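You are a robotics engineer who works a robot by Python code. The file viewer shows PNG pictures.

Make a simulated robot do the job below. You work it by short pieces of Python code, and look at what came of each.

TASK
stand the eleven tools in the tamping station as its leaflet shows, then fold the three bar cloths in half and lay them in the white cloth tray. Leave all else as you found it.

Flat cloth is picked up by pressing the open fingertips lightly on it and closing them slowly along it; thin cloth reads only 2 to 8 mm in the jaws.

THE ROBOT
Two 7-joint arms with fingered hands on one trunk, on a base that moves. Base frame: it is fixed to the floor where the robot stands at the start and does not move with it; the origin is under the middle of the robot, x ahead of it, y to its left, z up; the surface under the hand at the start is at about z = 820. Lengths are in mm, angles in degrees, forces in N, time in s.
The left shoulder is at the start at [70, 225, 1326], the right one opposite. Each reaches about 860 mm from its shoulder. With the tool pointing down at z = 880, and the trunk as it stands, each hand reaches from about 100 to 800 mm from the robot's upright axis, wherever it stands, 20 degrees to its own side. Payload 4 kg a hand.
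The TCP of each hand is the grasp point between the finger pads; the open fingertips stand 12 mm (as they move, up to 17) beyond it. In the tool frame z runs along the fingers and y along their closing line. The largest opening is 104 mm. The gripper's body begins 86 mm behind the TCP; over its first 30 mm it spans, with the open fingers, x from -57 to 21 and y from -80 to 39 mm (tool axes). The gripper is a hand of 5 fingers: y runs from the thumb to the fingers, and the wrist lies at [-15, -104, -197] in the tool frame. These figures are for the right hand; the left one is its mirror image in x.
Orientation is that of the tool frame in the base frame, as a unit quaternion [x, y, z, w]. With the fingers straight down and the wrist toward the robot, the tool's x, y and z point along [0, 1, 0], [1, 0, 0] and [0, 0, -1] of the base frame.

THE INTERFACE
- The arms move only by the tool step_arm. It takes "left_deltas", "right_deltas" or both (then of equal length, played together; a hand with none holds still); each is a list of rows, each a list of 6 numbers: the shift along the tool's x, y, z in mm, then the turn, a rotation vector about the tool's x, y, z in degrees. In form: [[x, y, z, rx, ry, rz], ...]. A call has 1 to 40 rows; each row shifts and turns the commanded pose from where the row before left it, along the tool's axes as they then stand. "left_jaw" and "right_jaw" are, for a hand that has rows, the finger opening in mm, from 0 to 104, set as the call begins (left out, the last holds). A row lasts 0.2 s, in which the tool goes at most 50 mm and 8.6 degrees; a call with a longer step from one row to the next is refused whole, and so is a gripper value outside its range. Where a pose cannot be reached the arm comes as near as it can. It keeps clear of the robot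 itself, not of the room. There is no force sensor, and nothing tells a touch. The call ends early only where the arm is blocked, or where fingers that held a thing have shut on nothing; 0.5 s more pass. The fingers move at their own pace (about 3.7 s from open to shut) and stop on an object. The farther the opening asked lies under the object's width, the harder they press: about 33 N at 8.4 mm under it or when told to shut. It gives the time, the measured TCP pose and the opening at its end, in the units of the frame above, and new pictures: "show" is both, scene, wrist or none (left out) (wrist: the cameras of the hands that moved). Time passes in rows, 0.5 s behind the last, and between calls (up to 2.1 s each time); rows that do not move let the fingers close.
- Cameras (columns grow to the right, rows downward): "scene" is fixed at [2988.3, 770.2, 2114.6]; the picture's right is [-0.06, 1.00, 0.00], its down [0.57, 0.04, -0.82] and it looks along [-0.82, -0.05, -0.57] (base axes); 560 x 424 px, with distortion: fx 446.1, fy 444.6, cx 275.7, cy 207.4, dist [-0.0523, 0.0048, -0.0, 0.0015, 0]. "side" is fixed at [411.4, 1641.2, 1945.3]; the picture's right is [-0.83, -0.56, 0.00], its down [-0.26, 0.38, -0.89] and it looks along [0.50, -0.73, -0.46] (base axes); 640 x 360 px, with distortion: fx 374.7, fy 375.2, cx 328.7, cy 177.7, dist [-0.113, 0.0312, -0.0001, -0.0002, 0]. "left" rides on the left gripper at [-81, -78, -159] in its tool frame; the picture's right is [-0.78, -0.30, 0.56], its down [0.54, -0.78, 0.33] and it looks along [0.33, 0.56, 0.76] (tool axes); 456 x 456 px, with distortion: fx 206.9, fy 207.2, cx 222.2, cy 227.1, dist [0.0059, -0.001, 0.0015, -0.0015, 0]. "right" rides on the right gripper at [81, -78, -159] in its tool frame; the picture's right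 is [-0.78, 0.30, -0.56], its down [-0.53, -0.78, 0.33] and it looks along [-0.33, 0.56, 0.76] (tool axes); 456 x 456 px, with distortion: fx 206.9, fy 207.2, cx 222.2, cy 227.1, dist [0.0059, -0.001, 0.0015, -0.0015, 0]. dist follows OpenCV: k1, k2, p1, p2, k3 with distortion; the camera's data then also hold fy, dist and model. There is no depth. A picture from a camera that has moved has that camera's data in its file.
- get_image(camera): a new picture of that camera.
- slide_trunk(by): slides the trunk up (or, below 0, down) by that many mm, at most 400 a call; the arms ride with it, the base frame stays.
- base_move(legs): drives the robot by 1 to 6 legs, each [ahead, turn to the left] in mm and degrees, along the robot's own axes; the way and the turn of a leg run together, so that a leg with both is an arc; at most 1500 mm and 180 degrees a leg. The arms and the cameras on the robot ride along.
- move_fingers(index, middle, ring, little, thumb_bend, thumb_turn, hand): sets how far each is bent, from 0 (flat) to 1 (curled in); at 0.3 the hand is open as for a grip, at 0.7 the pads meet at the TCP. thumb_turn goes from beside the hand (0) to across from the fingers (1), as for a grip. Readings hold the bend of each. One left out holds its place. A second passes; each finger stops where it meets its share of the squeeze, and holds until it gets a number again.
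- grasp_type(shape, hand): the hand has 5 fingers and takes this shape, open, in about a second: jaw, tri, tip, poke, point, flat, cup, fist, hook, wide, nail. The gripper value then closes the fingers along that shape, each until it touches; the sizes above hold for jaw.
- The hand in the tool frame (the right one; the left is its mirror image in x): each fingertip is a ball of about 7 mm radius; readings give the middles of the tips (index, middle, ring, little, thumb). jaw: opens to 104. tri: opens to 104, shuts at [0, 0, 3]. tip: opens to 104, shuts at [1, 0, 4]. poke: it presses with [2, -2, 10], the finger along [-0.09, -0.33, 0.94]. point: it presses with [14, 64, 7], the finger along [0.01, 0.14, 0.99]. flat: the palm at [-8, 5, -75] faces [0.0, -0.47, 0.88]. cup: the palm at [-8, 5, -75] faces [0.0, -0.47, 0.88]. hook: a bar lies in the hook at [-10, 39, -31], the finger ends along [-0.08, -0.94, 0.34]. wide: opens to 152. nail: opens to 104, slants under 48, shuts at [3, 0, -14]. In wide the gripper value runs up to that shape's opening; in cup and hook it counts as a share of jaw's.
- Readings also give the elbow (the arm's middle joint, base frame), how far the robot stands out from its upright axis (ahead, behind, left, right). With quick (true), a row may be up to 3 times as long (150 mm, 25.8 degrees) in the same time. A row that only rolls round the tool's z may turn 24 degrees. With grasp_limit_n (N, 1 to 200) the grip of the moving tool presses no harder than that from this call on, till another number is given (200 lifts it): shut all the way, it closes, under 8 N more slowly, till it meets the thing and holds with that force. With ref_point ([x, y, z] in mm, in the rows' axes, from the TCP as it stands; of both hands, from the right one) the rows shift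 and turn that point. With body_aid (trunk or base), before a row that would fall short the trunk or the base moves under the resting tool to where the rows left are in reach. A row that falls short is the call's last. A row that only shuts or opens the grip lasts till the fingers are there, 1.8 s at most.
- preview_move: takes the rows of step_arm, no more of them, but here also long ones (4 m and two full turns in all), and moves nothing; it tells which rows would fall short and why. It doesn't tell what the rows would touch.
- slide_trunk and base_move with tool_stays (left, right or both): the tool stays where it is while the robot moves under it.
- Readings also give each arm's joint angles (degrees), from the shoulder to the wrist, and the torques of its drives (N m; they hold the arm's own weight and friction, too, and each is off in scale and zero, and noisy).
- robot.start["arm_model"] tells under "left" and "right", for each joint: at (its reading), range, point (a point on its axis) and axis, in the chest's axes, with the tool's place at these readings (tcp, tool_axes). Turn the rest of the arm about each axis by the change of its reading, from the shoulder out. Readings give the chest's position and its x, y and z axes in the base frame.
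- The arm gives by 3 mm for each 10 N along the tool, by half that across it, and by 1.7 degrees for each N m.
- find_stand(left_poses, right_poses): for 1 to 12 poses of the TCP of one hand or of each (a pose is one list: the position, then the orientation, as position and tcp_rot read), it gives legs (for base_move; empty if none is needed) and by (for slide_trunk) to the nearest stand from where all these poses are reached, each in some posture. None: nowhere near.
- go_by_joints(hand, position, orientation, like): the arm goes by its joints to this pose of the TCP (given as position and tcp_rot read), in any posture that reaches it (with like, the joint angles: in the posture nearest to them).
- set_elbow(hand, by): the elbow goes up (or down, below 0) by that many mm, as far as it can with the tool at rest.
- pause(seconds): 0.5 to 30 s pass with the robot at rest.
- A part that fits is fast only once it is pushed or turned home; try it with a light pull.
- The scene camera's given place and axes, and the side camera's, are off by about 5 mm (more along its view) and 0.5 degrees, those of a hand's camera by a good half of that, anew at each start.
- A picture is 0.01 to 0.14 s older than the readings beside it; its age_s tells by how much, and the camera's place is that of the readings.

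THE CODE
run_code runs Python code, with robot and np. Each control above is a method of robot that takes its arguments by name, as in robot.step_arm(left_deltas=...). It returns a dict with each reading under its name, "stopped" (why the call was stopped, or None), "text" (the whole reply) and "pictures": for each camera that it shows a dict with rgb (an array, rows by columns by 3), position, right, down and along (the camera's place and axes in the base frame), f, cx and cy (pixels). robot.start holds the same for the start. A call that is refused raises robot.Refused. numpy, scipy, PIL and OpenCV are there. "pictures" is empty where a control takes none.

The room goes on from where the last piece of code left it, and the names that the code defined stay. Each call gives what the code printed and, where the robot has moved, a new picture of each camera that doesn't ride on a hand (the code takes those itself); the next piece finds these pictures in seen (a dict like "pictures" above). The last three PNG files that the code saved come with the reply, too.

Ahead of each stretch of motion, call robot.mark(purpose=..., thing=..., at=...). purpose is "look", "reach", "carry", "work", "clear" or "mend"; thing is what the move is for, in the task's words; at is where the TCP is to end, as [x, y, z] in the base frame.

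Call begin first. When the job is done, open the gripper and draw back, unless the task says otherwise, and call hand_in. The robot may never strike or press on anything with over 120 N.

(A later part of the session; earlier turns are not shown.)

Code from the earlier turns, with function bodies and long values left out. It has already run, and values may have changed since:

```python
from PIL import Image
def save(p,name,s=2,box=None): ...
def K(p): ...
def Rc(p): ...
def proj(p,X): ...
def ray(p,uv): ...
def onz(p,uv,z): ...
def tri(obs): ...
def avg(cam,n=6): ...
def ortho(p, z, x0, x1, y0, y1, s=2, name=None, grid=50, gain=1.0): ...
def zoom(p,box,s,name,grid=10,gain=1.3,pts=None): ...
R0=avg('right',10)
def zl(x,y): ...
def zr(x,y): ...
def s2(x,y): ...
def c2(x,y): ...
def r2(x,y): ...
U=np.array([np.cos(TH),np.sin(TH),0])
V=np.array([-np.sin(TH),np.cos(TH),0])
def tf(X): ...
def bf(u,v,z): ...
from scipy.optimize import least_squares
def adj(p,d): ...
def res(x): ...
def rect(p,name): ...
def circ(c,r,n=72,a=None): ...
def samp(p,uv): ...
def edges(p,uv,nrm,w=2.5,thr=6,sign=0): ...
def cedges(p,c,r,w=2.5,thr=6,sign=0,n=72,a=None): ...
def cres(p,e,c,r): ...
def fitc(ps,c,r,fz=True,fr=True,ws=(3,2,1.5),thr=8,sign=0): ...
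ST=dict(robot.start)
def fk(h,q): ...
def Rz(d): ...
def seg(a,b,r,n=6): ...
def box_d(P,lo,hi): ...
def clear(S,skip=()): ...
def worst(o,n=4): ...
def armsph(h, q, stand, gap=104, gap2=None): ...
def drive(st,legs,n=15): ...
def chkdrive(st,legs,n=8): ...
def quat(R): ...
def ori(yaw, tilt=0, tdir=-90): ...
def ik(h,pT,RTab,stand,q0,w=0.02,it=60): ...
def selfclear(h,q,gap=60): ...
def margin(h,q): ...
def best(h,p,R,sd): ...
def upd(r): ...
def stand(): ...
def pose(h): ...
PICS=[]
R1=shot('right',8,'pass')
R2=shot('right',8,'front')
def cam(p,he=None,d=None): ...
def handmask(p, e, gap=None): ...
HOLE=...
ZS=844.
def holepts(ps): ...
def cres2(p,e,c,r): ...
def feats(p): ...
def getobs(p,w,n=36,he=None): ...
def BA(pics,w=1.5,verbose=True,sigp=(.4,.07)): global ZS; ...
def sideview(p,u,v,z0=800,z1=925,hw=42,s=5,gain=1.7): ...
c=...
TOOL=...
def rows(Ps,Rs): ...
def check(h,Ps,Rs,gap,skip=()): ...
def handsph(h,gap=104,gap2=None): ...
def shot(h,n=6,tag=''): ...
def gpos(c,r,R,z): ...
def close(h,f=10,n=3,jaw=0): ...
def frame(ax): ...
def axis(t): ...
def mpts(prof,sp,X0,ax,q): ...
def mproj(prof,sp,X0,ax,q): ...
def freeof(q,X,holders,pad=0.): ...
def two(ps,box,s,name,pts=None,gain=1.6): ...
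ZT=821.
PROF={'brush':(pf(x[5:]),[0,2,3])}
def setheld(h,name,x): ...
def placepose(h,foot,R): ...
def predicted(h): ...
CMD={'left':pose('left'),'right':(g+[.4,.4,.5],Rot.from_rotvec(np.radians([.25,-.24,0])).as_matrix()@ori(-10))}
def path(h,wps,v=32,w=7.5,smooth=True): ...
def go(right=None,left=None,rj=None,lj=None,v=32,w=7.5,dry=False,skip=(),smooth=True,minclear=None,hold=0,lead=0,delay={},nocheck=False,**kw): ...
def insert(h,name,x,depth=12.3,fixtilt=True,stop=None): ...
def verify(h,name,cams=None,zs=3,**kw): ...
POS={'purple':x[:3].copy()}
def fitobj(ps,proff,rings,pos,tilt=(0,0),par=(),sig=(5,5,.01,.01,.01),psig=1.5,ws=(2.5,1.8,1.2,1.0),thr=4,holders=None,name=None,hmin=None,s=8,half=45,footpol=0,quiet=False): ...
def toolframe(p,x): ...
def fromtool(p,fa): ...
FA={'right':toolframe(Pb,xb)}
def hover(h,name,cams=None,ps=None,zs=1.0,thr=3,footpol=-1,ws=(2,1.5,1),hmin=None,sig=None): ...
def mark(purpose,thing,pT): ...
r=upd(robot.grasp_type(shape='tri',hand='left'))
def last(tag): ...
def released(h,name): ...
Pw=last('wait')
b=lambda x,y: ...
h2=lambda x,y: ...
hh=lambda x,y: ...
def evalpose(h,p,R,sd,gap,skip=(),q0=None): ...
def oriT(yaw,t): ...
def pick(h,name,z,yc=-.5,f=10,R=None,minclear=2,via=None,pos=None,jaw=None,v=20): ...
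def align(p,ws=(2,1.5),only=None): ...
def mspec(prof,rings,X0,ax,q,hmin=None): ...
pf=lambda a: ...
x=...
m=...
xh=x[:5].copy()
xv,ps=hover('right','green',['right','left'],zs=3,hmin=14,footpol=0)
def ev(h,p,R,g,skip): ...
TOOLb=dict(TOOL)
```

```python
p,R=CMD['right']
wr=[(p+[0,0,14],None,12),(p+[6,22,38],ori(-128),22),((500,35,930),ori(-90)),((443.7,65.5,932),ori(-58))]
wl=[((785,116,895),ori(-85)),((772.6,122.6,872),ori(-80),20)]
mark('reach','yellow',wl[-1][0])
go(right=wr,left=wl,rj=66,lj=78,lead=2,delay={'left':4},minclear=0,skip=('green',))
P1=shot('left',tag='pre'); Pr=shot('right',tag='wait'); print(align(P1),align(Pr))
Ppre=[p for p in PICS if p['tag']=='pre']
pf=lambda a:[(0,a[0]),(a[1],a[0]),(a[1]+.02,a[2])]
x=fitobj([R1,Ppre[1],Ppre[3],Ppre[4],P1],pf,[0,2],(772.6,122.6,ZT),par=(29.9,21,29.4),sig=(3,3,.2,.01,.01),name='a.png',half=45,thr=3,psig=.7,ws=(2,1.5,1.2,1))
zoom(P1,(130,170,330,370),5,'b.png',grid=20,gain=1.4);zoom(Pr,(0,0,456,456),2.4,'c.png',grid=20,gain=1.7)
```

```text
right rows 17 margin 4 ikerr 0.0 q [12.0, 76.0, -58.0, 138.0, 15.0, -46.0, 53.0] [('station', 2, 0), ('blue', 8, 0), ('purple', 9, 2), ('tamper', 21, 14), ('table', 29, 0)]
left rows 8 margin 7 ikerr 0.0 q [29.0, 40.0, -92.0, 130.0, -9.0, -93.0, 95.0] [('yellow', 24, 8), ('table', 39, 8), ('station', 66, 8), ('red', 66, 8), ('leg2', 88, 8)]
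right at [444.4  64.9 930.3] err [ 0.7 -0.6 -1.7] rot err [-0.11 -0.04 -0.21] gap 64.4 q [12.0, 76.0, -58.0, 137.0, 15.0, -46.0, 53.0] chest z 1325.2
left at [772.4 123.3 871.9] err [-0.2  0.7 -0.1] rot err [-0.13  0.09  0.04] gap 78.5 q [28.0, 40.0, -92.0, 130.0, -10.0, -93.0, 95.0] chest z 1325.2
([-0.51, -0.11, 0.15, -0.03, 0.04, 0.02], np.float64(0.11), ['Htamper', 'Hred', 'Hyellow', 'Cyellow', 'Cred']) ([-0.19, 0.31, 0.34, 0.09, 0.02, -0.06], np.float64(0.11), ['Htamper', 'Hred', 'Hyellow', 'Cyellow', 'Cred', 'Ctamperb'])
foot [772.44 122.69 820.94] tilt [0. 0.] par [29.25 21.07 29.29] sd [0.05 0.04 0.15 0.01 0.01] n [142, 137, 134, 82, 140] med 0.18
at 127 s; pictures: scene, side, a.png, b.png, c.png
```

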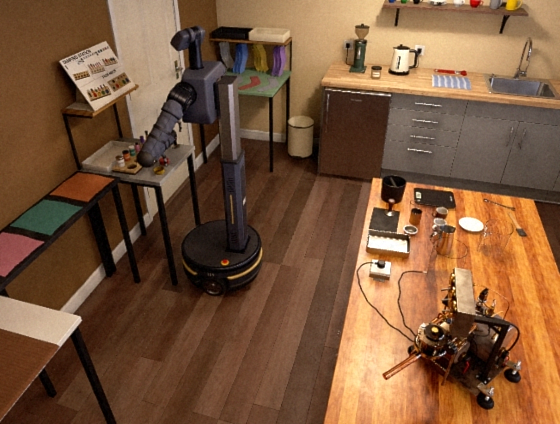

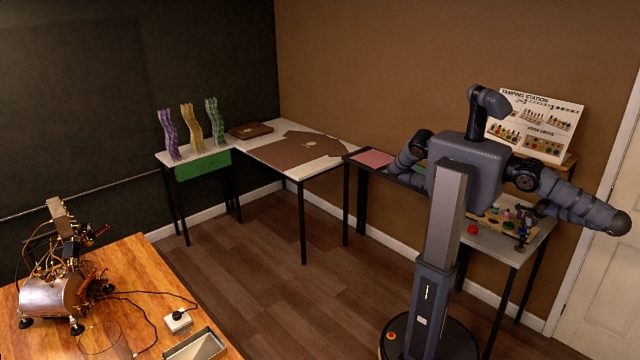

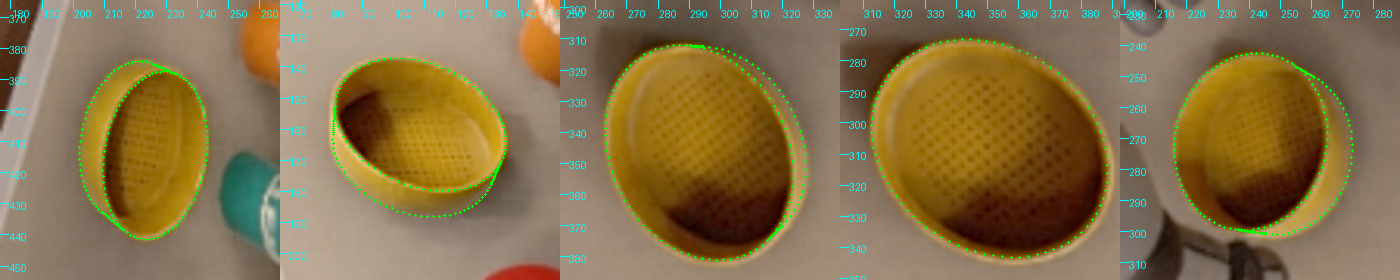

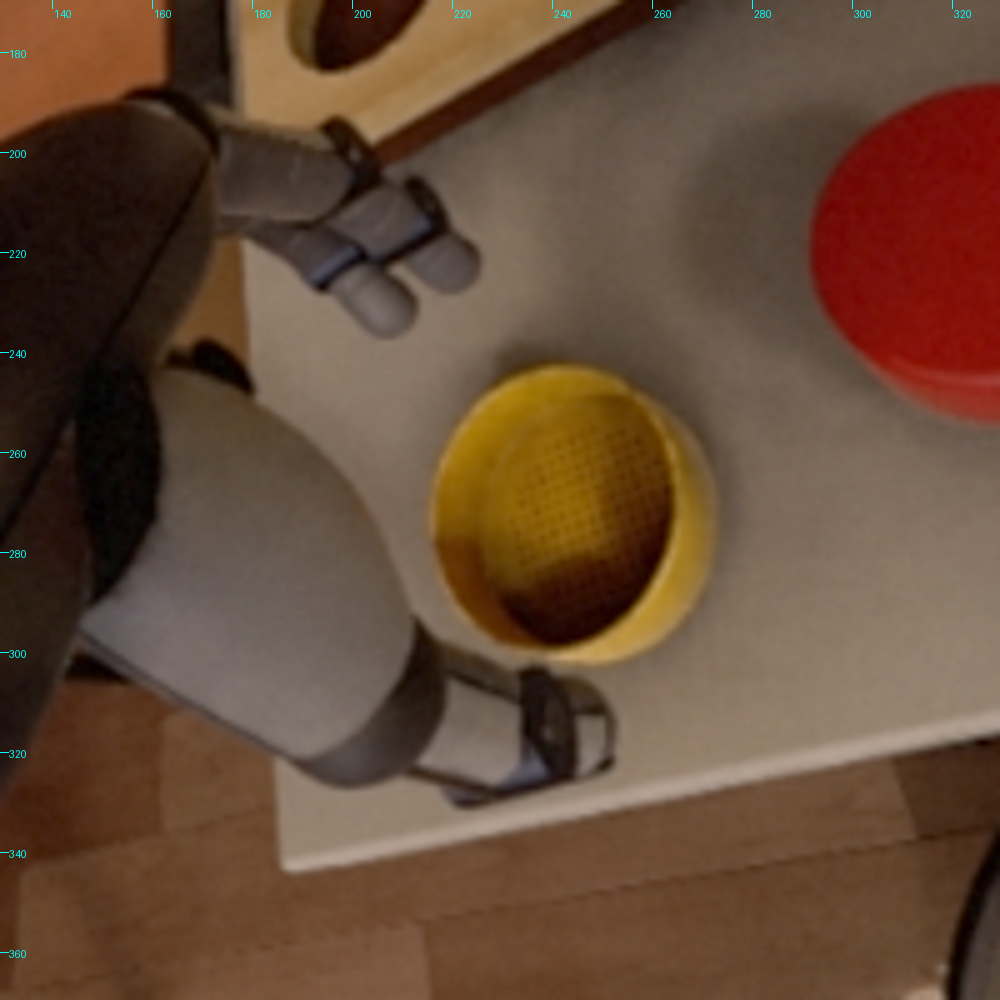

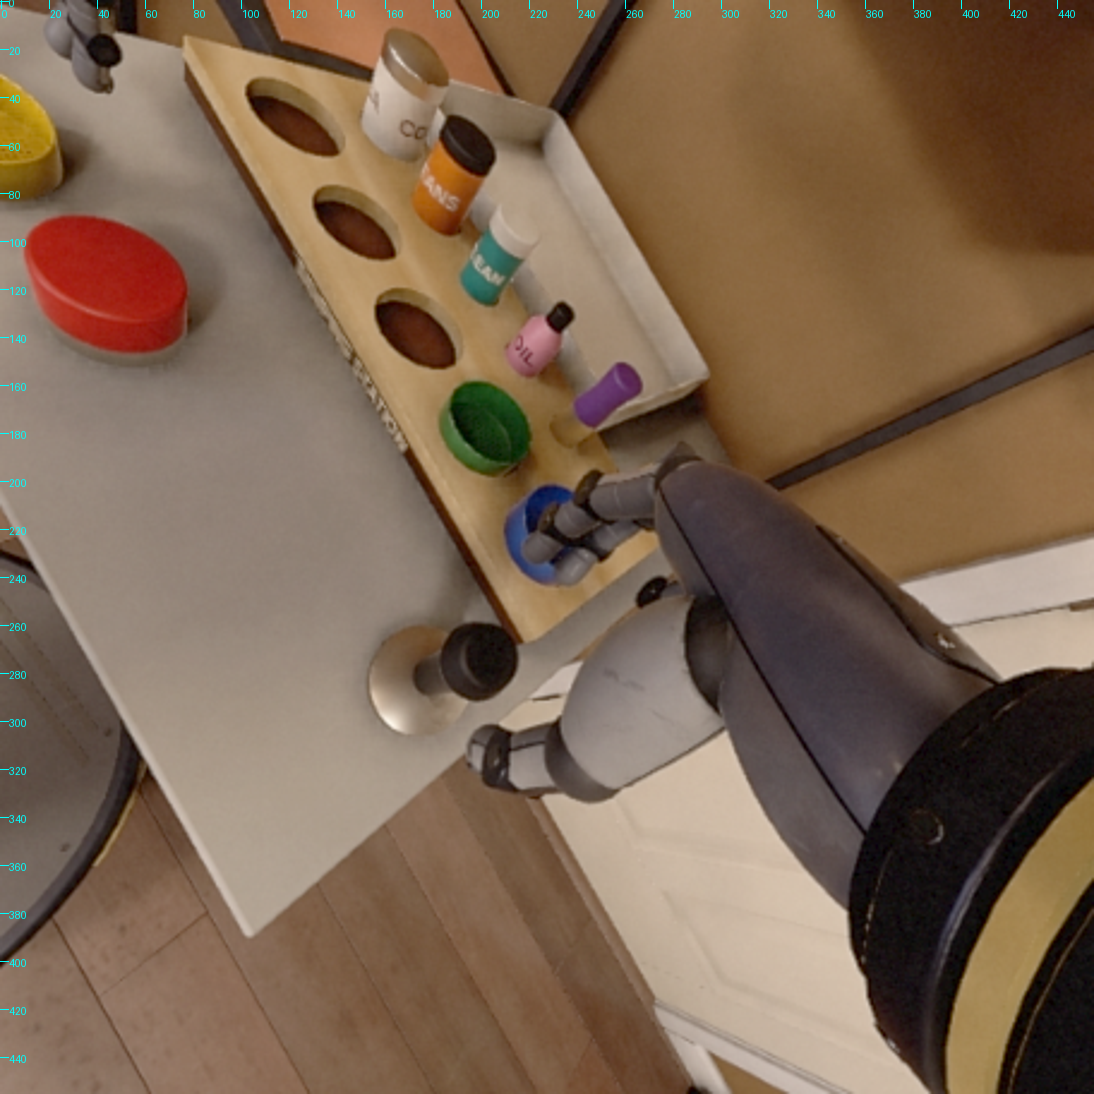

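```python
PROF['yellow']=([(0,29.8),(21,29.8),(21.02,29.3)],[0,2]); POS['yellow']=np.array([772.45,122.7,821.])
xb=pick('left','yellow',840.8,yc=.3,v=12)
xb[3:5]*=.4; FA['left']=toolframe(last('closed'),xb); setheld('left','yellow',xb)
pp,Rp=placepose('left',(*HOLE['yellow'][:2],ZS+5),ori(-34))
p0=CMD['left'][0]
wps=[(p0+[0,0,22],None,14),(p0+[-15,-45,48],ori(-70),25),(pp+[14,20,14],Rp,28),(pp,Rp,10)]
go(left=wps,dry=True)
```

```text
left rows 5 margin 14 ikerr 0.0 q [27.0, 39.0, -93.0, 124.0, -12.0, -88.0, 97.0] [('table', 8, 5), ('station', 56, 5), ('red', 65, 5), ('leg2', 69, 5), ('white', 146, 3)]
left at [772.  122.8 840.2] err [-0.5  0.2 -0.6] rot err [-0.13  0.09  0.16] gap 78.5 q [27.0, 39.0, -93.0, 124.0, -12.0, -88.0, 98.0] chest z 1325.3
([-0.62, -0.24, 0.2, -0.06, 0.02, 0.05], np.float64(0.1), ['Htamper', 'Hred', 'Hyellow', 'Cyellow', 'Cred'])
gap 51.5 [[-9.1, 30.7, 3.9], [9.7, 32.5, 4.3], [24.8, -7.2, -60.3], [35.7, -7.9, -66.1], [0.1, -35.0, 2.5]] t 129.7 [772.1 122.8 840.3]
foot [772.83 122.98 821.34] tilt [0. 0.] par [] sd [0.12 0.1  0.22 0.01 0.01] n [131] med 0.16
foot [773.15 122.86 821.4 ] tilt [0.25 0.59] par [] sd [0.17 0.19 0.26 0.35 0.44] n [98] med 0.14
in hand: foot [ 1.1   0.13 18.9 ] axis deg [ 0.24 -0.42]
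in hand: foot [ 1.1   0.13 18.9 ] axis deg [ 0.03 -0.1 ]
left rows 16 margin 0 ikerr 4.3 q [35.0, -6.0, -70.0, 77.0, -4.0, -112.0, 112.0] [('held-station', 5, 16), ('table', 8, 0), ('teal', 10, 16), ('station', 12, 16), ('green', 17, 16)]
at 130 s; pictures: scene, side, a.png
```

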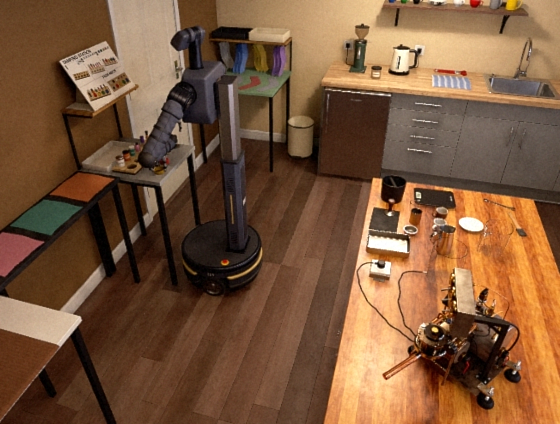

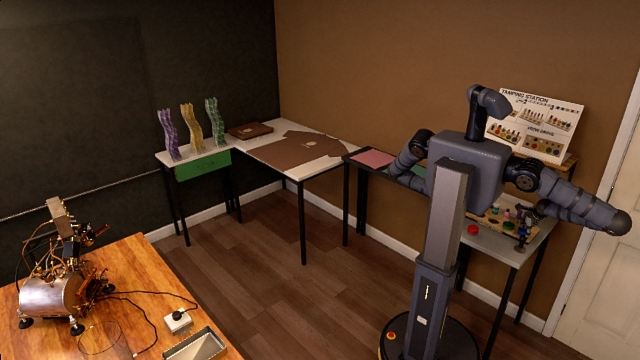

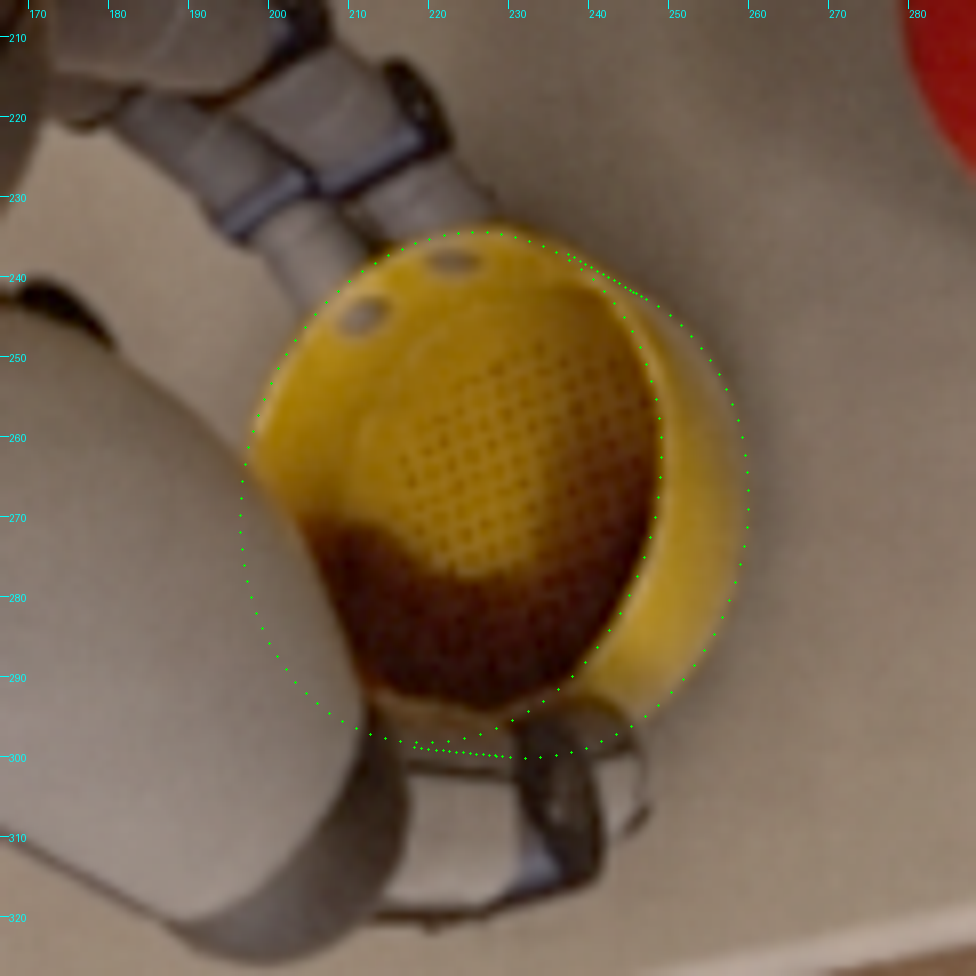

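```python
pp,Rp=placepose('left',(*HOLE['yellow'][:2],ZS+5),ori(-35))
wps=[(p0+[0,0,22],None,14),(p0+[-15,-45,46],ori(-74),25),(pp+[16,22,13],ori(-42),28),(pp,Rp,10)]
mark('carry','yellow',pp)
go(left=wps,minclear=3)
xh,ps=hover('left','yellow',['left','right'],footpol=-1,sig=(2,2,.6,.7,.7))
```

```text
left rows 16 margin 2 ikerr 0.0 q [35.0, -6.0, -71.0, 77.0, -2.0, -111.0, 113.0] [('held-station', 5, 16), ('table', 8, 0), ('teal', 10, 16), ('station', 12, 16), ('green', 17, 16)]
left at [634.8 -42.  872.6] err [-0.2  0.   0.8] rot err [-0.02 -0.16 -0.24] gap 50.8 q [39.0, -5.0, -76.0, 77.0, 3.0, -111.0, 116.0] chest z 1325.5
none ([-0.25, 0.02, -0.2, 0.0, 0.03, -0.01], np.float64(0.09), ['Htamper', 'Hred']) pred [635.68 -40.52 853.51] [-0.1 -0. ]
foot [634.04 -41.32 853.66] tilt [1.08 0.78] par [] sd [0.14 0.1  0.19 0.25 0.3 ] n [90, 111] med 0.16
hole [635.65 -41.23  30.72] off [-1.61 -0.09  5.71]
in hand: foot [ 0.12 -1.04 18.94] axis deg [1.36 0.47]
at 133 s; pictures: scene, side, a.png
```

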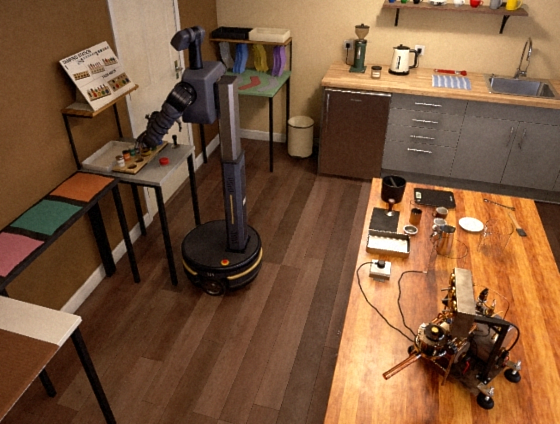

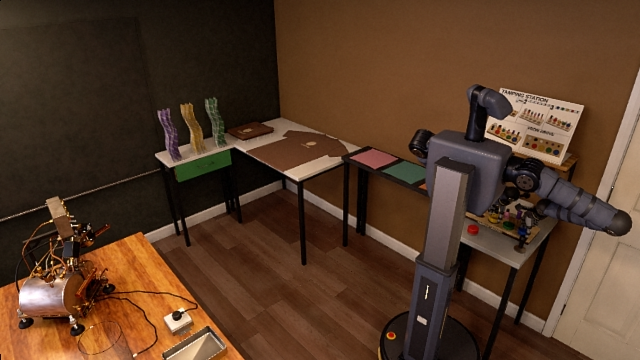

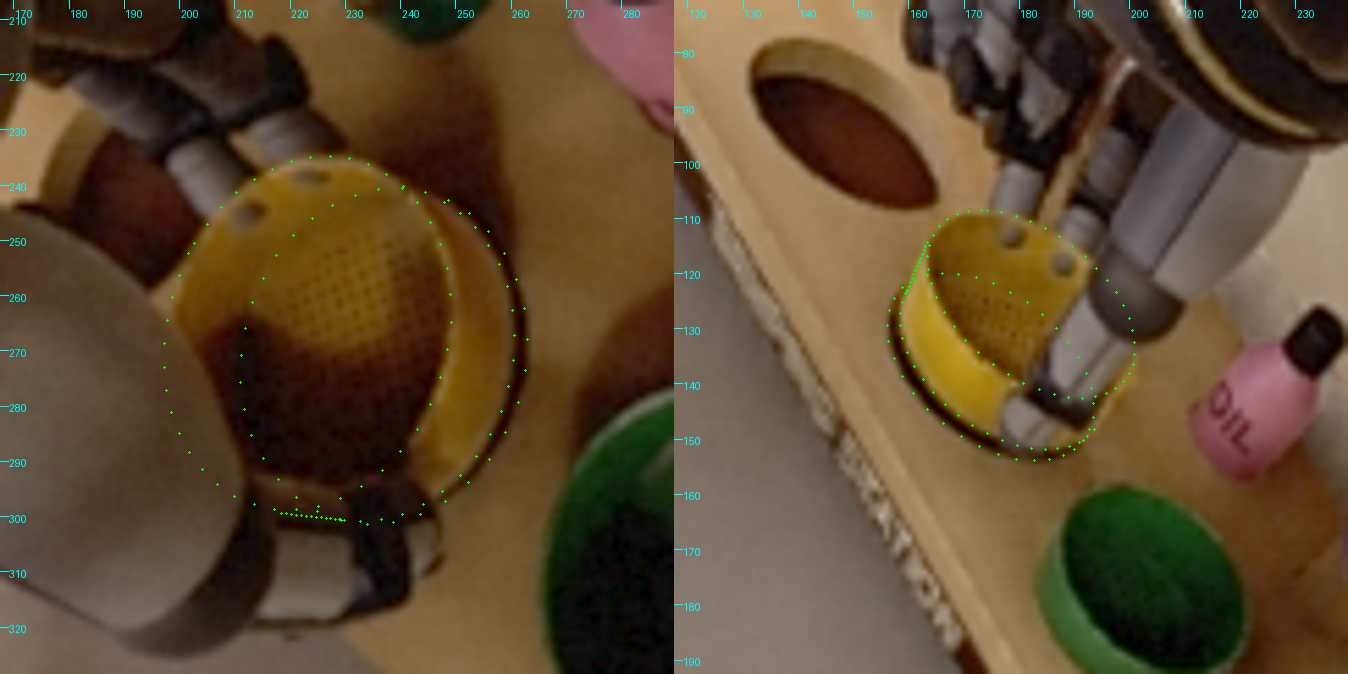

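```python
def align2(p,name,d0=None,span=1.15):
    d0=np.zeros(6) if d0 is None else np.array(d0); d=d0.copy(); c=bf(*HOLE[name][:2],ZS); r=HOLE[name][2]
    for w in(1.3,1.):
        p['d']=d; O=getobs(p,w); F=feats(p); q=cam(p); C=q['position']-c; a=np.arctan2(C@V,C@U)+np.linspace(-span,span,36)
        e,m=cedges(q,c,r,w,6,1,a=a); e=e[handmask(q,e)]; O['own']=e; F['own']=(c,r+.1)
        def f(d): 
            q=cam(p,d=d); rr=np.concatenate([cres2(q,e,*F[k][:2]) for k,e in O.items() if len(e)]); cc=.3
            return np.r_[np.sign(rr)*np.sqrt(cc*cc*np.log1p((rr/cc)**2))/.5,(d-d0)/[.6,.6,.4,.08,.08,.08]]
        s=least_squares(f,d); d=s.x
    p['d']=d; print(d.round(2),{k:len(e) for k,e in O.items()},round(np.median(np.abs(s.fun))*.5,2))
align2(ps[0],'yellow',[-.4,-.2,.1,0,0,0]); align2(ps[1],'yellow')
xh,ps=hover('left','yellow',ps=ps,footpol=-1,sig=(2,2,.6,.7,.7))
pf=lambda a:[(0,a[0]),(21,a[0]),(21.02,a[1])]
x=fitobj(ps,pf,[0,2],xh[:3],par=(29.8,29.3),sig=(2,2,.6,.7,.7),psig=.7,ws=(1.5,1.2,1),holders=ps,footpol=-1,thr=3)
x=fitobj(ps,PROF['yellow'][0],[0],xh[:3],sig=(2,2,.3,.3,.3),ws=(1.5,1.2,1),holders=ps,footpol=-1,thr=3)
```

```text
[-0.02  0.26  0.17  0.   -0.    0.  ] {'own': 23} 0.11
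[-0.02  0.27  0.05  0.06  0.04 -0.05] {'Htamper': 33, 'Hred': 29, 'Cred': 29, 'Ctamperb': 26, 'own': 36} 0.09
pred [635.61 -40.27 853.68] [-0.1 -0. ]
foot [634.03 -41.05 853.78] tilt [1.06 0.73] par [] sd [0.14 0.1  0.19 0.25 0.3 ] n [90, 111] med 0.16
hole [635.65 -41.23  30.72] off [-1.62  0.18  5.82]
in hand: foot [ 0.33 -1.2  18.82] axis deg [1.31 0.49]
foot [634.04 -41.13 853.67] tilt [1.04 0.83] par [29.74 29.24] sd [0.18 0.12 0.22 0.33 0.31] n [90, 108] med 0.17
foot [634.14 -40.98 853.99] tilt [0.09 0.12] par [] sd [0.15 0.11 0.2  0.29 0.28] n [40, 60] med 0.11
at 133 s; pictures: a.png
```

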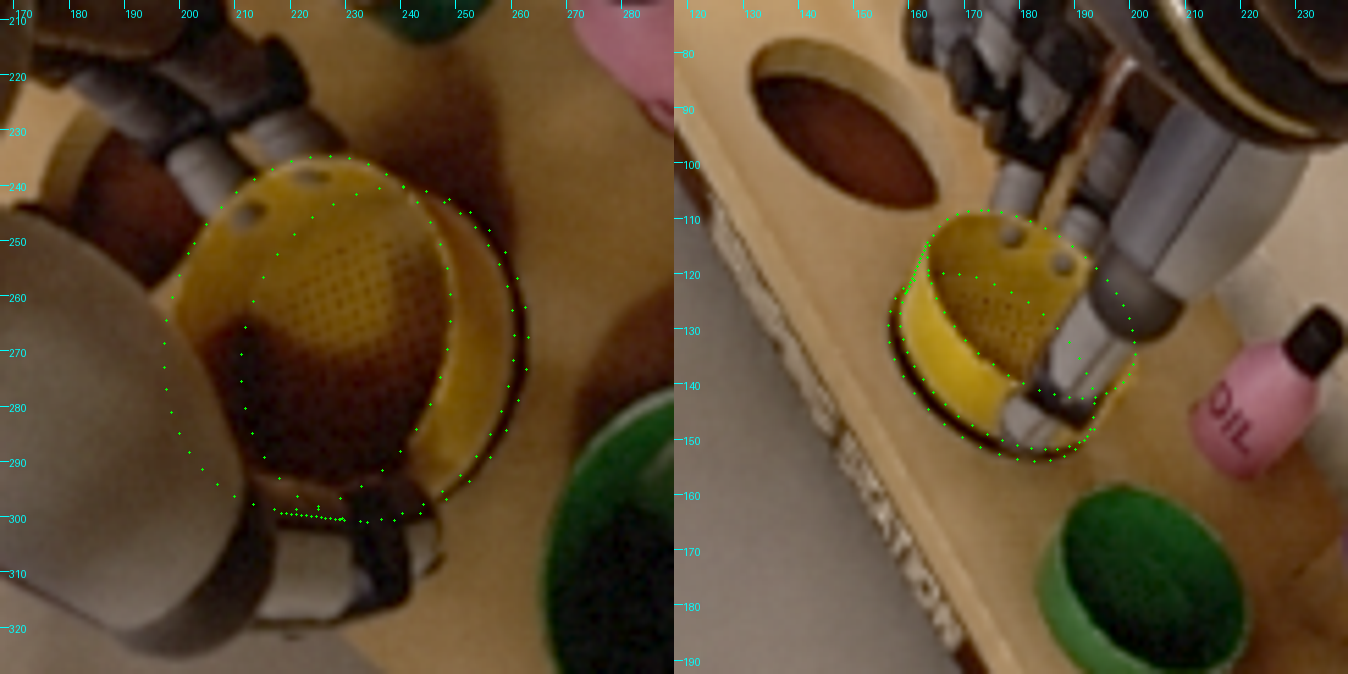

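```python
xh=np.array([634.1,-41.05,853.8,.5,.4]); FA['left']=toolframe(ps[0],xh); setheld('left','yellow',xh)
insert('left','yellow',xh,depth=7.8)
xv,ps=hover('left','yellow',['left','right'],zs=3,hmin=10,footpol=0)
```

```text
in hand: foot [ 0.37 -1.15 18.8 ] axis deg [0.72 0.22]
corr [ 1.55 -0.18 -5.85]
left at [636.5 -41.8 859.5] err [0.1 0.6 1.3] rot err [-0.   -0.07  0.16] gap 50.8 q [45.0, -4.0, -84.0, 75.0, 14.0, -109.0, 124.0] chest z 1325.4
none ([-0.19, -0.01, -0.19, 0.01, 0.03, -0.01], np.float64(0.09), ['Htamper', 'Hred']) pred [635.98 -40.9  840.53] [ 0.1 -0. ]
foot [634.65 -41.52 841.4 ] tilt [1.73 1.81] par [] sd [0.24 0.19 0.27 0.29 0.43] n [53, 61] med 0.17
hole [635.65 -41.23  30.72] off [-1.01 -0.29 -6.56]
in hand: foot [-1.06 -1.68 18.09] axis deg [3.15 0.53]
at 135 s; pictures: scene, side, a.png
```

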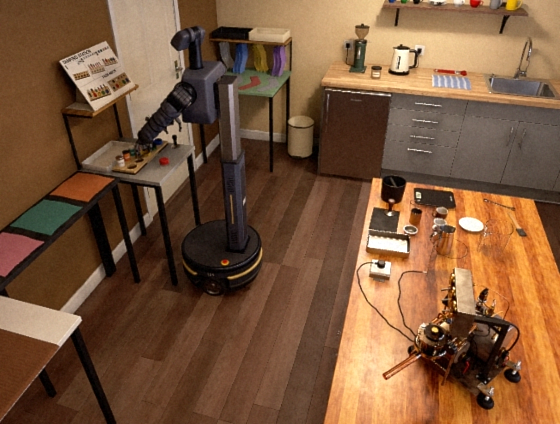

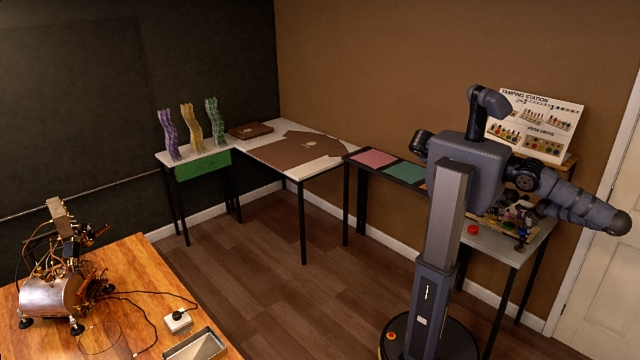

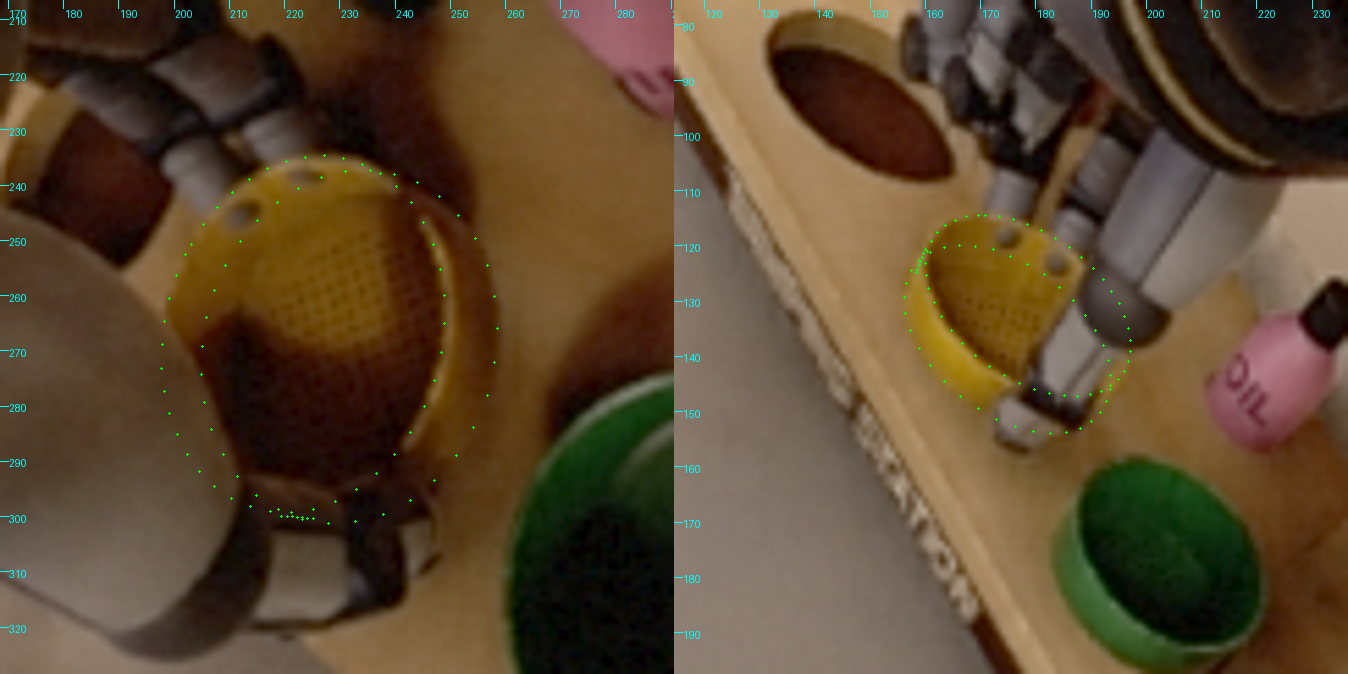

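```python
released('left','yellow')
p,R=CMD['left']; Rn=ori(-65)
wl=[(p+[0,0,1.5],None,.5),(p+[0,0,14],None,12),(p+[8,25,36],ori(-45),22),((675,90,900),Rn),((677.5,107.1,884),Rn,20)]
mark('reach','red',wl[-1][0])
go(left=wl,lj=69,minclear=-1,skip=('yellow',))
P1=shot('left',tag='pre'); Pr=shot('right',tag='wait'); print(align(P1),align(Pr))
c,r,E,m=fitc([cam(P1),cam(Pr)],bf(635.7,-41.2,858),29.3,ws=(2,1.5,1),thr=4); print('yellow rim',tf(c),r,m)
c,r,E,m=fitc([cam(P1),cam(Pr)],bf(555.7,-41.4,863),29.3,ws=(2,1.5,1),thr=4); print('green rim',tf(c),r,m)
pf=lambda a:[(0,a[0]),(a[1],a[0]),(a[1]+.02,a[2]),(a[3]-2,a[2]),(a[3],a[4])]
Pw=[p for p in PICS if p['tag']=='wait']; Ppre=[p for p in PICS if p['tag']=='pre']
x=fitobj([R0,Pw[1],Pw[2],Ppre[1],P1],pf,[0,2,3,4],(677.5,107.1,ZT),par=(27.8,12,27.8,34,26.5),sig=(3,3,.2,.01,.01),name='a.png',half=45,thr=3,psig=1.5,ws=(2.5,2,1.5,1.2,1))
zoom(P1,(0,0,456,456),2.4,'b.png',grid=20,gain=1.7)
```

```text
left rows 14 margin 1 ikerr 0.0 q [42.0, 15.0, -102.0, 117.0, 7.0, -113.0, 119.0] [('station', -1, 0), ('teal', 5, 3), ('green', 13, 0), ('red', 22, 14), ('table', 26, 0)]
Traceback (most recent call last):
  File "code65", line 6, in <module>
    go(left=wl,lj=69,minclear=-1,skip=('yellow',))
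    ~~^^^^^^^^^^^^^^^^^^^^^^^^^^^^^^^^^^^^^^^^^^^^
  File "code24", line 27, in go
    if not dry: raise RuntimeError('not moved')
                ^^^^^^^^^^^^^^^^^^^^^^^^^^^^^^^
RuntimeError: not moved
at 135 s; pictures: scene, side
```

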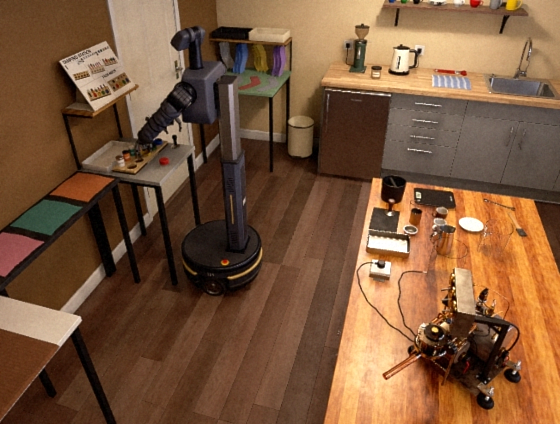

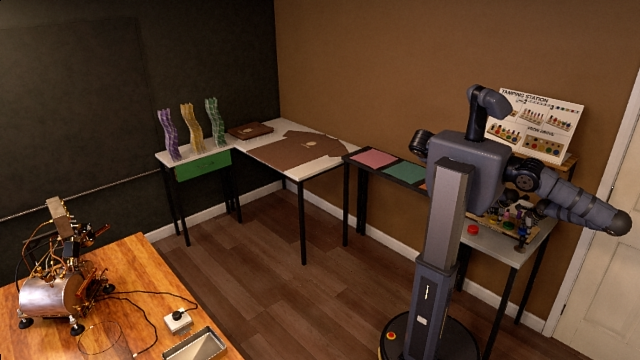

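```python
Rn=ori(-80)
wl=[(p+[0,0,1.5],None,.5),(p+[0,0,14],None,12),(p+[8,25,34],ori(-50),22),((675,90,896),Rn),((677.5,107.1,884),Rn,20)]
mark('reach','red',wl[-1][0])
go(left=wl,lj=69,minclear=2,skip=('yellow','station'))
P1=shot('left',tag='pre'); Pr=shot('right',tag='wait'); print(align(P1),align(Pr))
c,r,E,m=fitc([cam(P1),cam(Pr)],bf(635.7,-41.2,858),29.3,ws=(2,1.5,1),thr=4); print('yellow rim',tf(c),r,m)
c,r,E,m=fitc([cam(P1),cam(Pr)],bf(555.7,-41.4,863),29.3,ws=(2,1.5,1),thr=4); print('green rim',tf(c),r,m)
pf=lambda a:[(0,a[0]),(a[1],a[0]),(a[1]+.02,a[2]),(a[3]-2,a[2]),(a[3],a[4])]
Pw=[p for p in PICS if p['tag']=='wait']; Ppre=[p for p in PICS if p['tag']=='pre']
x=fitobj([R0,Pw[1],Pw[2],Ppre[1],P1],pf,[0,2,3,4],(677.5,107.1,ZT),par=(27.8,12,27.8,34,26.5),sig=(3,3,.2,.01,.01),name='a.png',half=45,thr=3,psig=1.5,ws=(2.5,2,1.5,1.2,1))
zoom(P1,(0,0,456,456),2.4,'b.png',grid=20,gain=1.7)
```

```text
left rows 14 margin 5 ikerr 0.0 q [46.0, 19.0, -106.0, 121.0, 5.0, -104.0, 110.0] [('teal', 5, 3), ('green', 13, 0), ('red', 22, 14), ('table', 26, 0), ('orange', 31, 1)]
left at [677.5 107.5 883.8] err [-0.   0.4 -0.2] rot err [-0.25  0.07 -0.07] gap 69.3 q [49.0, 18.0, -109.0, 121.0, 7.0, -103.0, 114.0] chest z 1326.2
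([-0.08, 0.08, 0.41, 0.01, -0.0, -0.08], np.float64(0.09), ['Hred', 'Cred']) ([-0.01, 0.21, 0.12, 0.08, 0.03, -0.06], np.float64(0.12), ['Htamper', 'Hred', 'Cred', 'Ctamperb'])
yellow rim [634.5 -39.4 858. ] 28.3241675562132 0.1654851823615106
green rim [556.8 -39.5 863.7] 28.715360447006482 0.11799718203994317
foot [677.47 106.79 820.94] tilt [ 0. -0.] par [27.99 10.54 27.53 35.06 26.27] sd [0.03 0.03 0.15 0.01 0.01] n [193, 223, 235, 230, 199] med 0.18
at 139 s; pictures: scene, side, a.png, b.png
```

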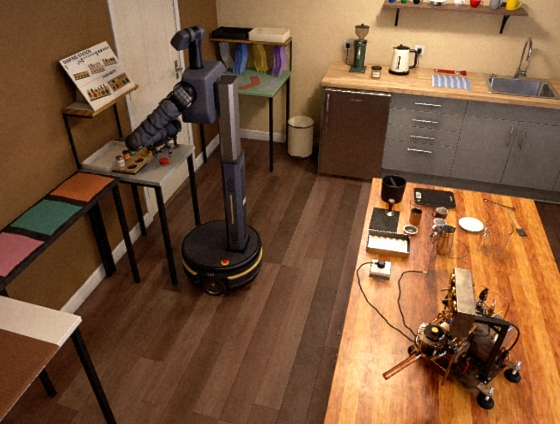

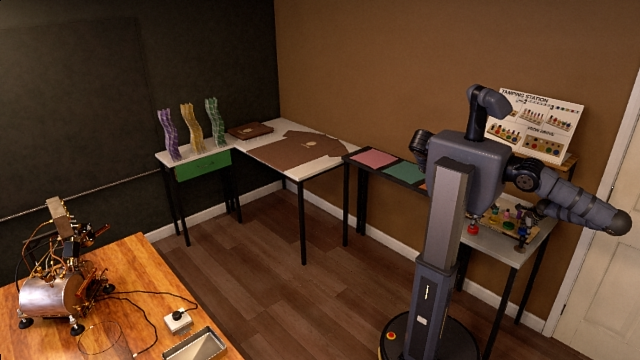

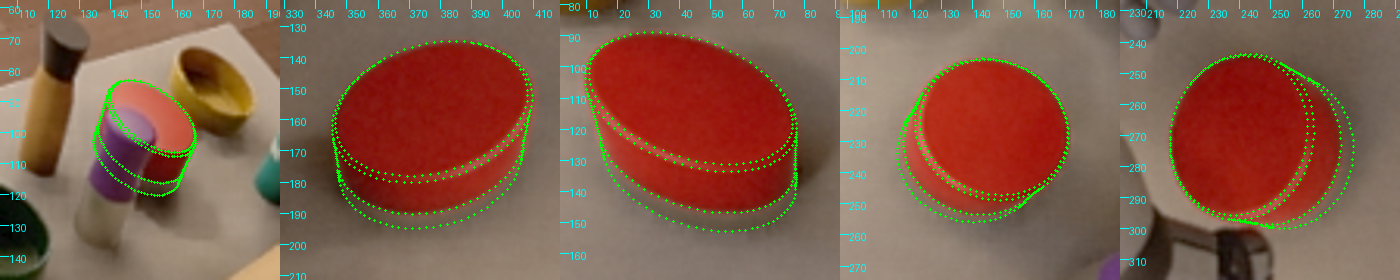

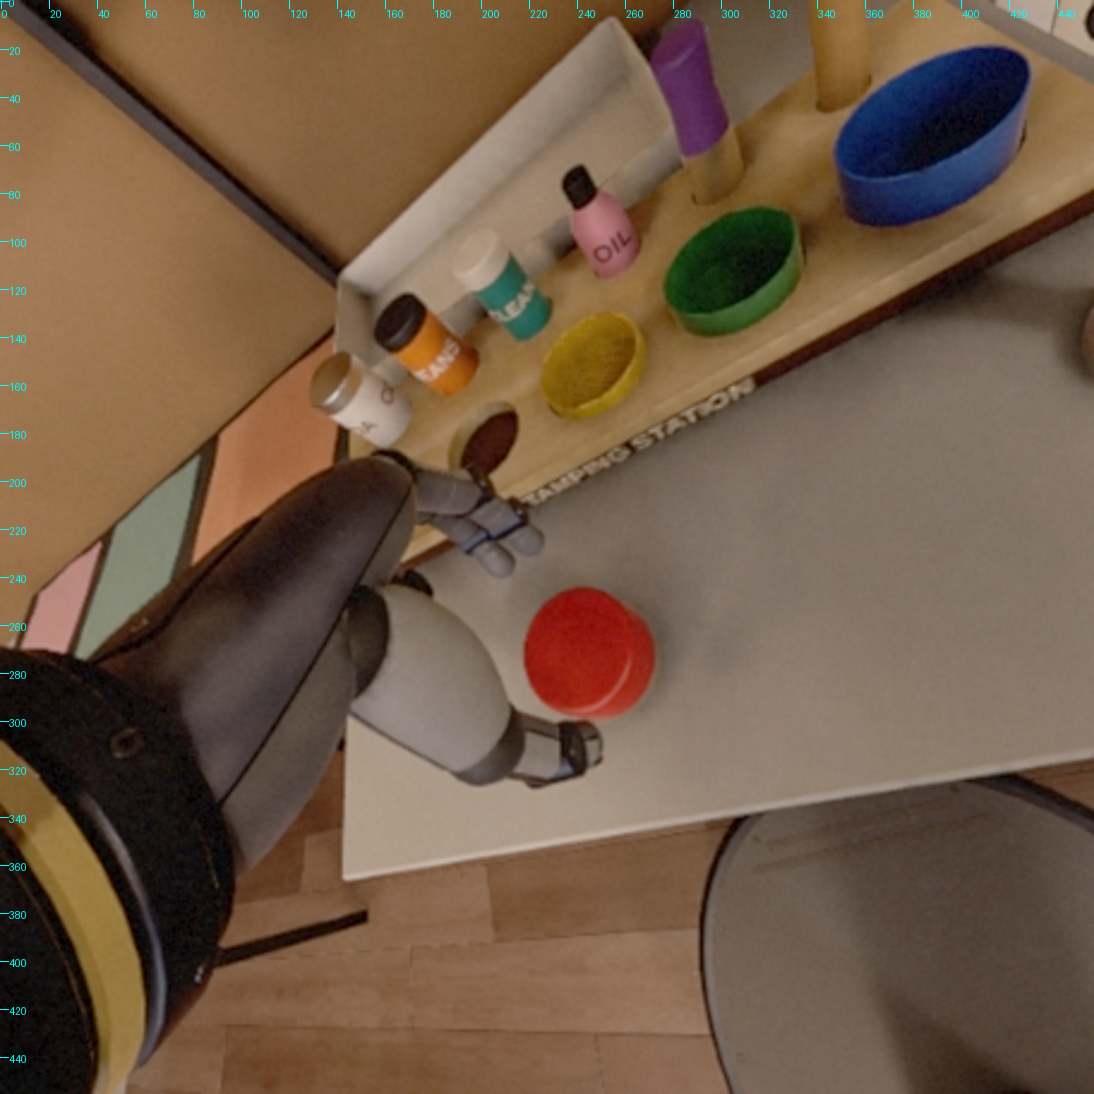

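```python
PROF['red']=(pf(x[5:]),[0,2,3,4]); POS['red']=x[:3].copy()
xb=pick('left','red',848,yc=.2,v=11,jaw=74,f=12)
assert 42<ST['left_finger_gap']<58 and np.abs(xb[3:5]).max()<3
xb[3:5]*=.5; FA['left']=toolframe(last('closed'),xb); setheld('left','red',xb)
pp,Rp=placepose('left',(*HOLE['red'][:2],ZS+5),ori(-36))
p0=CMD['left'][0]
wps=[(p0+[0,0,22],None,14),(p0+[10,-45,46],ori(-72),25),(pp+[-2,22,13],ori(-42),28),(pp,Rp,10)]
mark('carry','red',pp)
go(left=wps,minclear=3)
ps=[shot('left',tag='hover'),shot('right',tag='hover')]
for p in ps: p['filled'].add('red'); align2(p,'red')
xh,ps=hover('left','red',ps=ps,footpol=-1,sig=(2,2,.6,.7,.7))
```

```text
left rows 6 margin 12 ikerr 0.0 q [47.0, 17.0, -112.0, 115.0, 4.0, -98.0, 115.0] [('table', 15, 6), ('station', 44, 6), ('yellow', 66, 6), ('green', 115, 6), ('teal', 137, 6)]
left at [677.6 107.1 848.1] err [0.2 0.3 0.1] rot err [-0.22 -0.04  0.04] gap 73.3 q [46.0, 18.0, -111.0, 116.0, 4.0, -98.0, 114.0] chest z 1326.2
([-0.05, -0.13, 0.39, -0.0, -0.0, -0.06], np.float64(0.11), ['Hred', 'Cred'])
gap 46.9 [[-9.3, 28.9, 4.0], [9.1, 30.7, 4.2], [25.1, -6.2, -60.4], [36.3, -8.3, -67.0], [0.5, -32.7, 3.2]] t 142.6 [677.5 107.2 847.8]
foot [677.71 106.89 820.69] tilt [-0. -0.] par [] sd [0.11 0.09 0.21 0.01 0.01] n [182] med 0.18
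foot [678.03 107.76 820.68] tilt [-0.77 -1.22] par [] sd [0.19 0.23 0.26 0.34 0.37] n [137] med 0.19
in hand: foot [ 0.65 -0.59 27.11] axis deg [-1.08  1.3 ]
in hand: foot [ 0.65 -0.59 27.11] axis deg [-0.6   0.77]
left rows 14 margin 5 ikerr 0.0 q [48.0, 11.0, -87.0, 92.0, 19.0, -109.0, 126.0] [('held-station', 5, 14), ('orange', 14, 14), ('table', 16, 0), ('station', 21, 14), ('held-yellow', 22, 14)]
left at [716.1 -41.4 880. ] err [ 0.6  0.1 -0.1] rot err [-0.06 -0.11 -0.22] gap 46.5 q [48.0, 11.0, -87.0, 92.0, 19.0, -110.0, 126.0] chest z 1325.6
[-0.24  0.62 -0.07  0.    0.   -0.  ] {'own': 29} 0.1
[-0.17  0.14 -0.15  0.01  0.02 -0.04] {'Htamper': 26, 'Ctamperb': 26, 'own': 36} 0.08
pred [715.7  -40.34 852.41] [-0.1  0.1]
foot [715.25 -41.42 852.56] tilt [-0.33  0.29] par [] sd [0.13 0.11 0.15 0.27 0.25] n [125, 188] med 0.21
hole [715.53 -41.04  28.69] off [-0.28 -0.38  4.6 ]
in hand: foot [-0.22 -1.07 27.43] axis deg [-0.54  0.44]
at 146 s; pictures: scene, side, a.png
```

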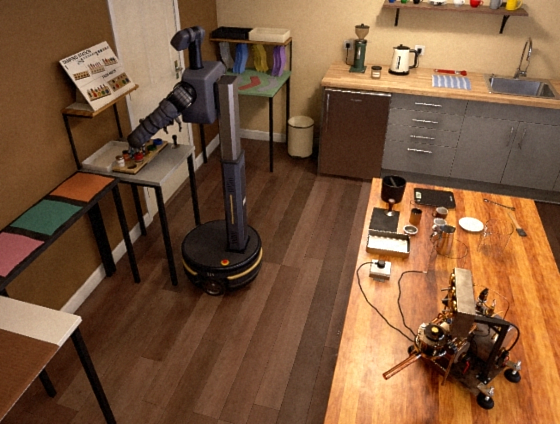

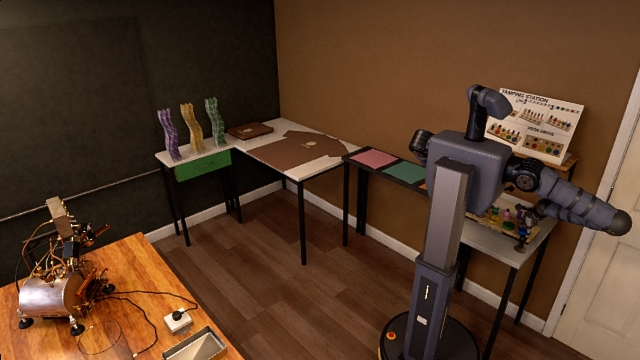

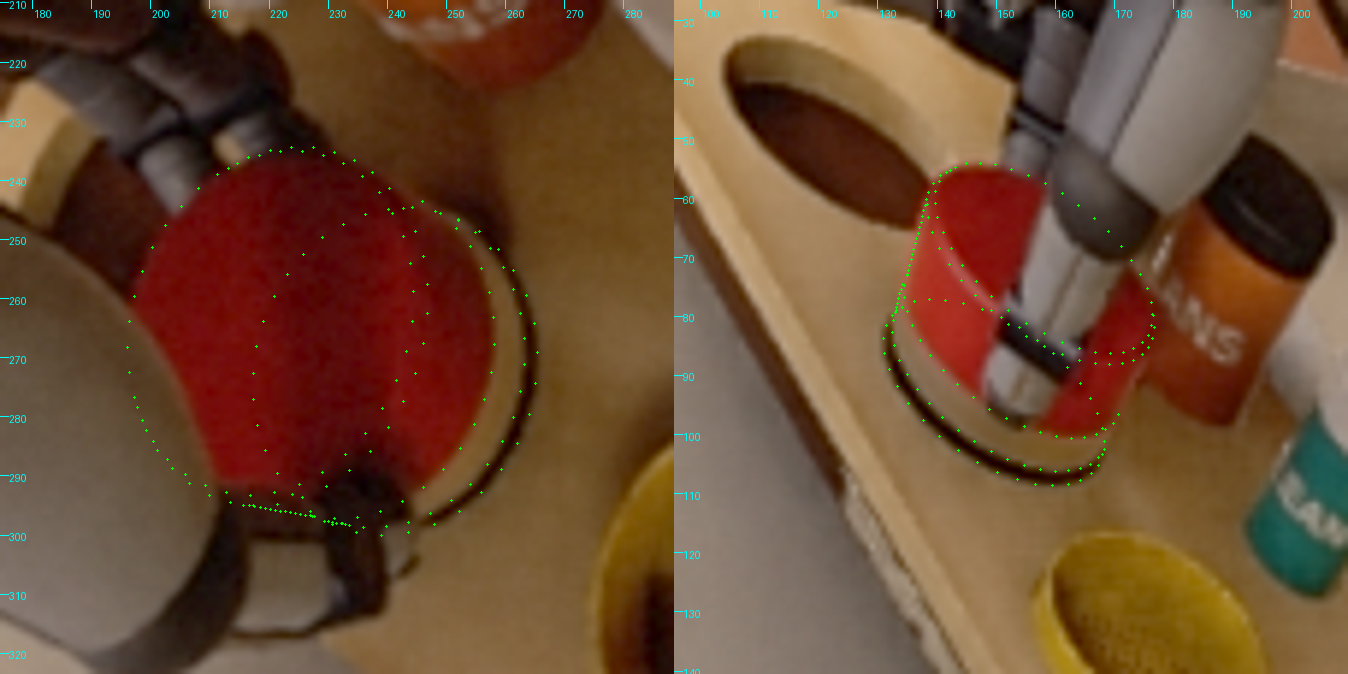

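```python
FA['left']=toolframe(ps[0],xh)
insert('left','red',xh,depth=11.4)
xv,ps=hover('left','red',['left','right'],zs=3,hmin=14,footpol=0)
Image.fromarray(np.hstack([sideview(R0,443.6,65.5,790,925,40,5),sideview(Pw[0],443.6,65.5,790,925,40,5),sideview(Ppre[1],443.6,65.5,790,925,40,5)])).save('b.png')
pf=lambda a:[(0,a[0]),(a[1],a[0]),(a[2],a[3]),(a[4],a[5]),(a[6],a[7]),(a[8],a[9]),(a[10],a[11])]
x=fitobj([R0,R2,Ppre[1],Ppre[2],Pw[0],Pw[3]],pf,[0,1,5,6],(443.6,65.5,ZT),par=(28.9,6,12,10,45,10.5,62,17,72,17,80,14),sig=(3,3,.2,.01,.01),name='c.png',half=50,thr=3,psig=2,ws=(3,2,1.5,1.2,1))
```

```text
corr [ 0.28  0.38 -4.6 ]
left at [715.9 -41.5 864. ] err [-0.1 -0.3 -0.1] rot err [-0.41  0.08  0.18] gap 46.2 q [47.0, 11.0, -87.0, 90.0, 18.0, -107.0, 126.0] chest z 1325.7
none ([-0.29, -0.03, -0.2, 0.01, 0.03, -0.02], np.float64(0.09), ['Htamper']) pred [715.2  -42.15 836.64] [0.2 0.4]
foot [716.01 -42.73 835.56] tilt [-0.03  0.44] par [] sd [0.23 0.19 0.22 0.32 0.35] n [64, 96] med 0.18
hole [715.53 -41.04  28.69] off [  0.48  -1.69 -12.4 ]
in hand: foot [-0.43  0.54 28.46] axis deg [-0.59  0.22]
foot [443.54  65.35 820.95] tilt [-0. -0.] par [29.02  5.81 12.01  9.78 48.77 10.75 62.46 16.12 66.76 17.59 78.94 14.31] sd [0.03 0.02 0.15 0.01 0.01] n [230, 190, 216, 228, 176, 222] med 0.15
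at 148 s; pictures: scene, side, a.png, b.png, c.png
```

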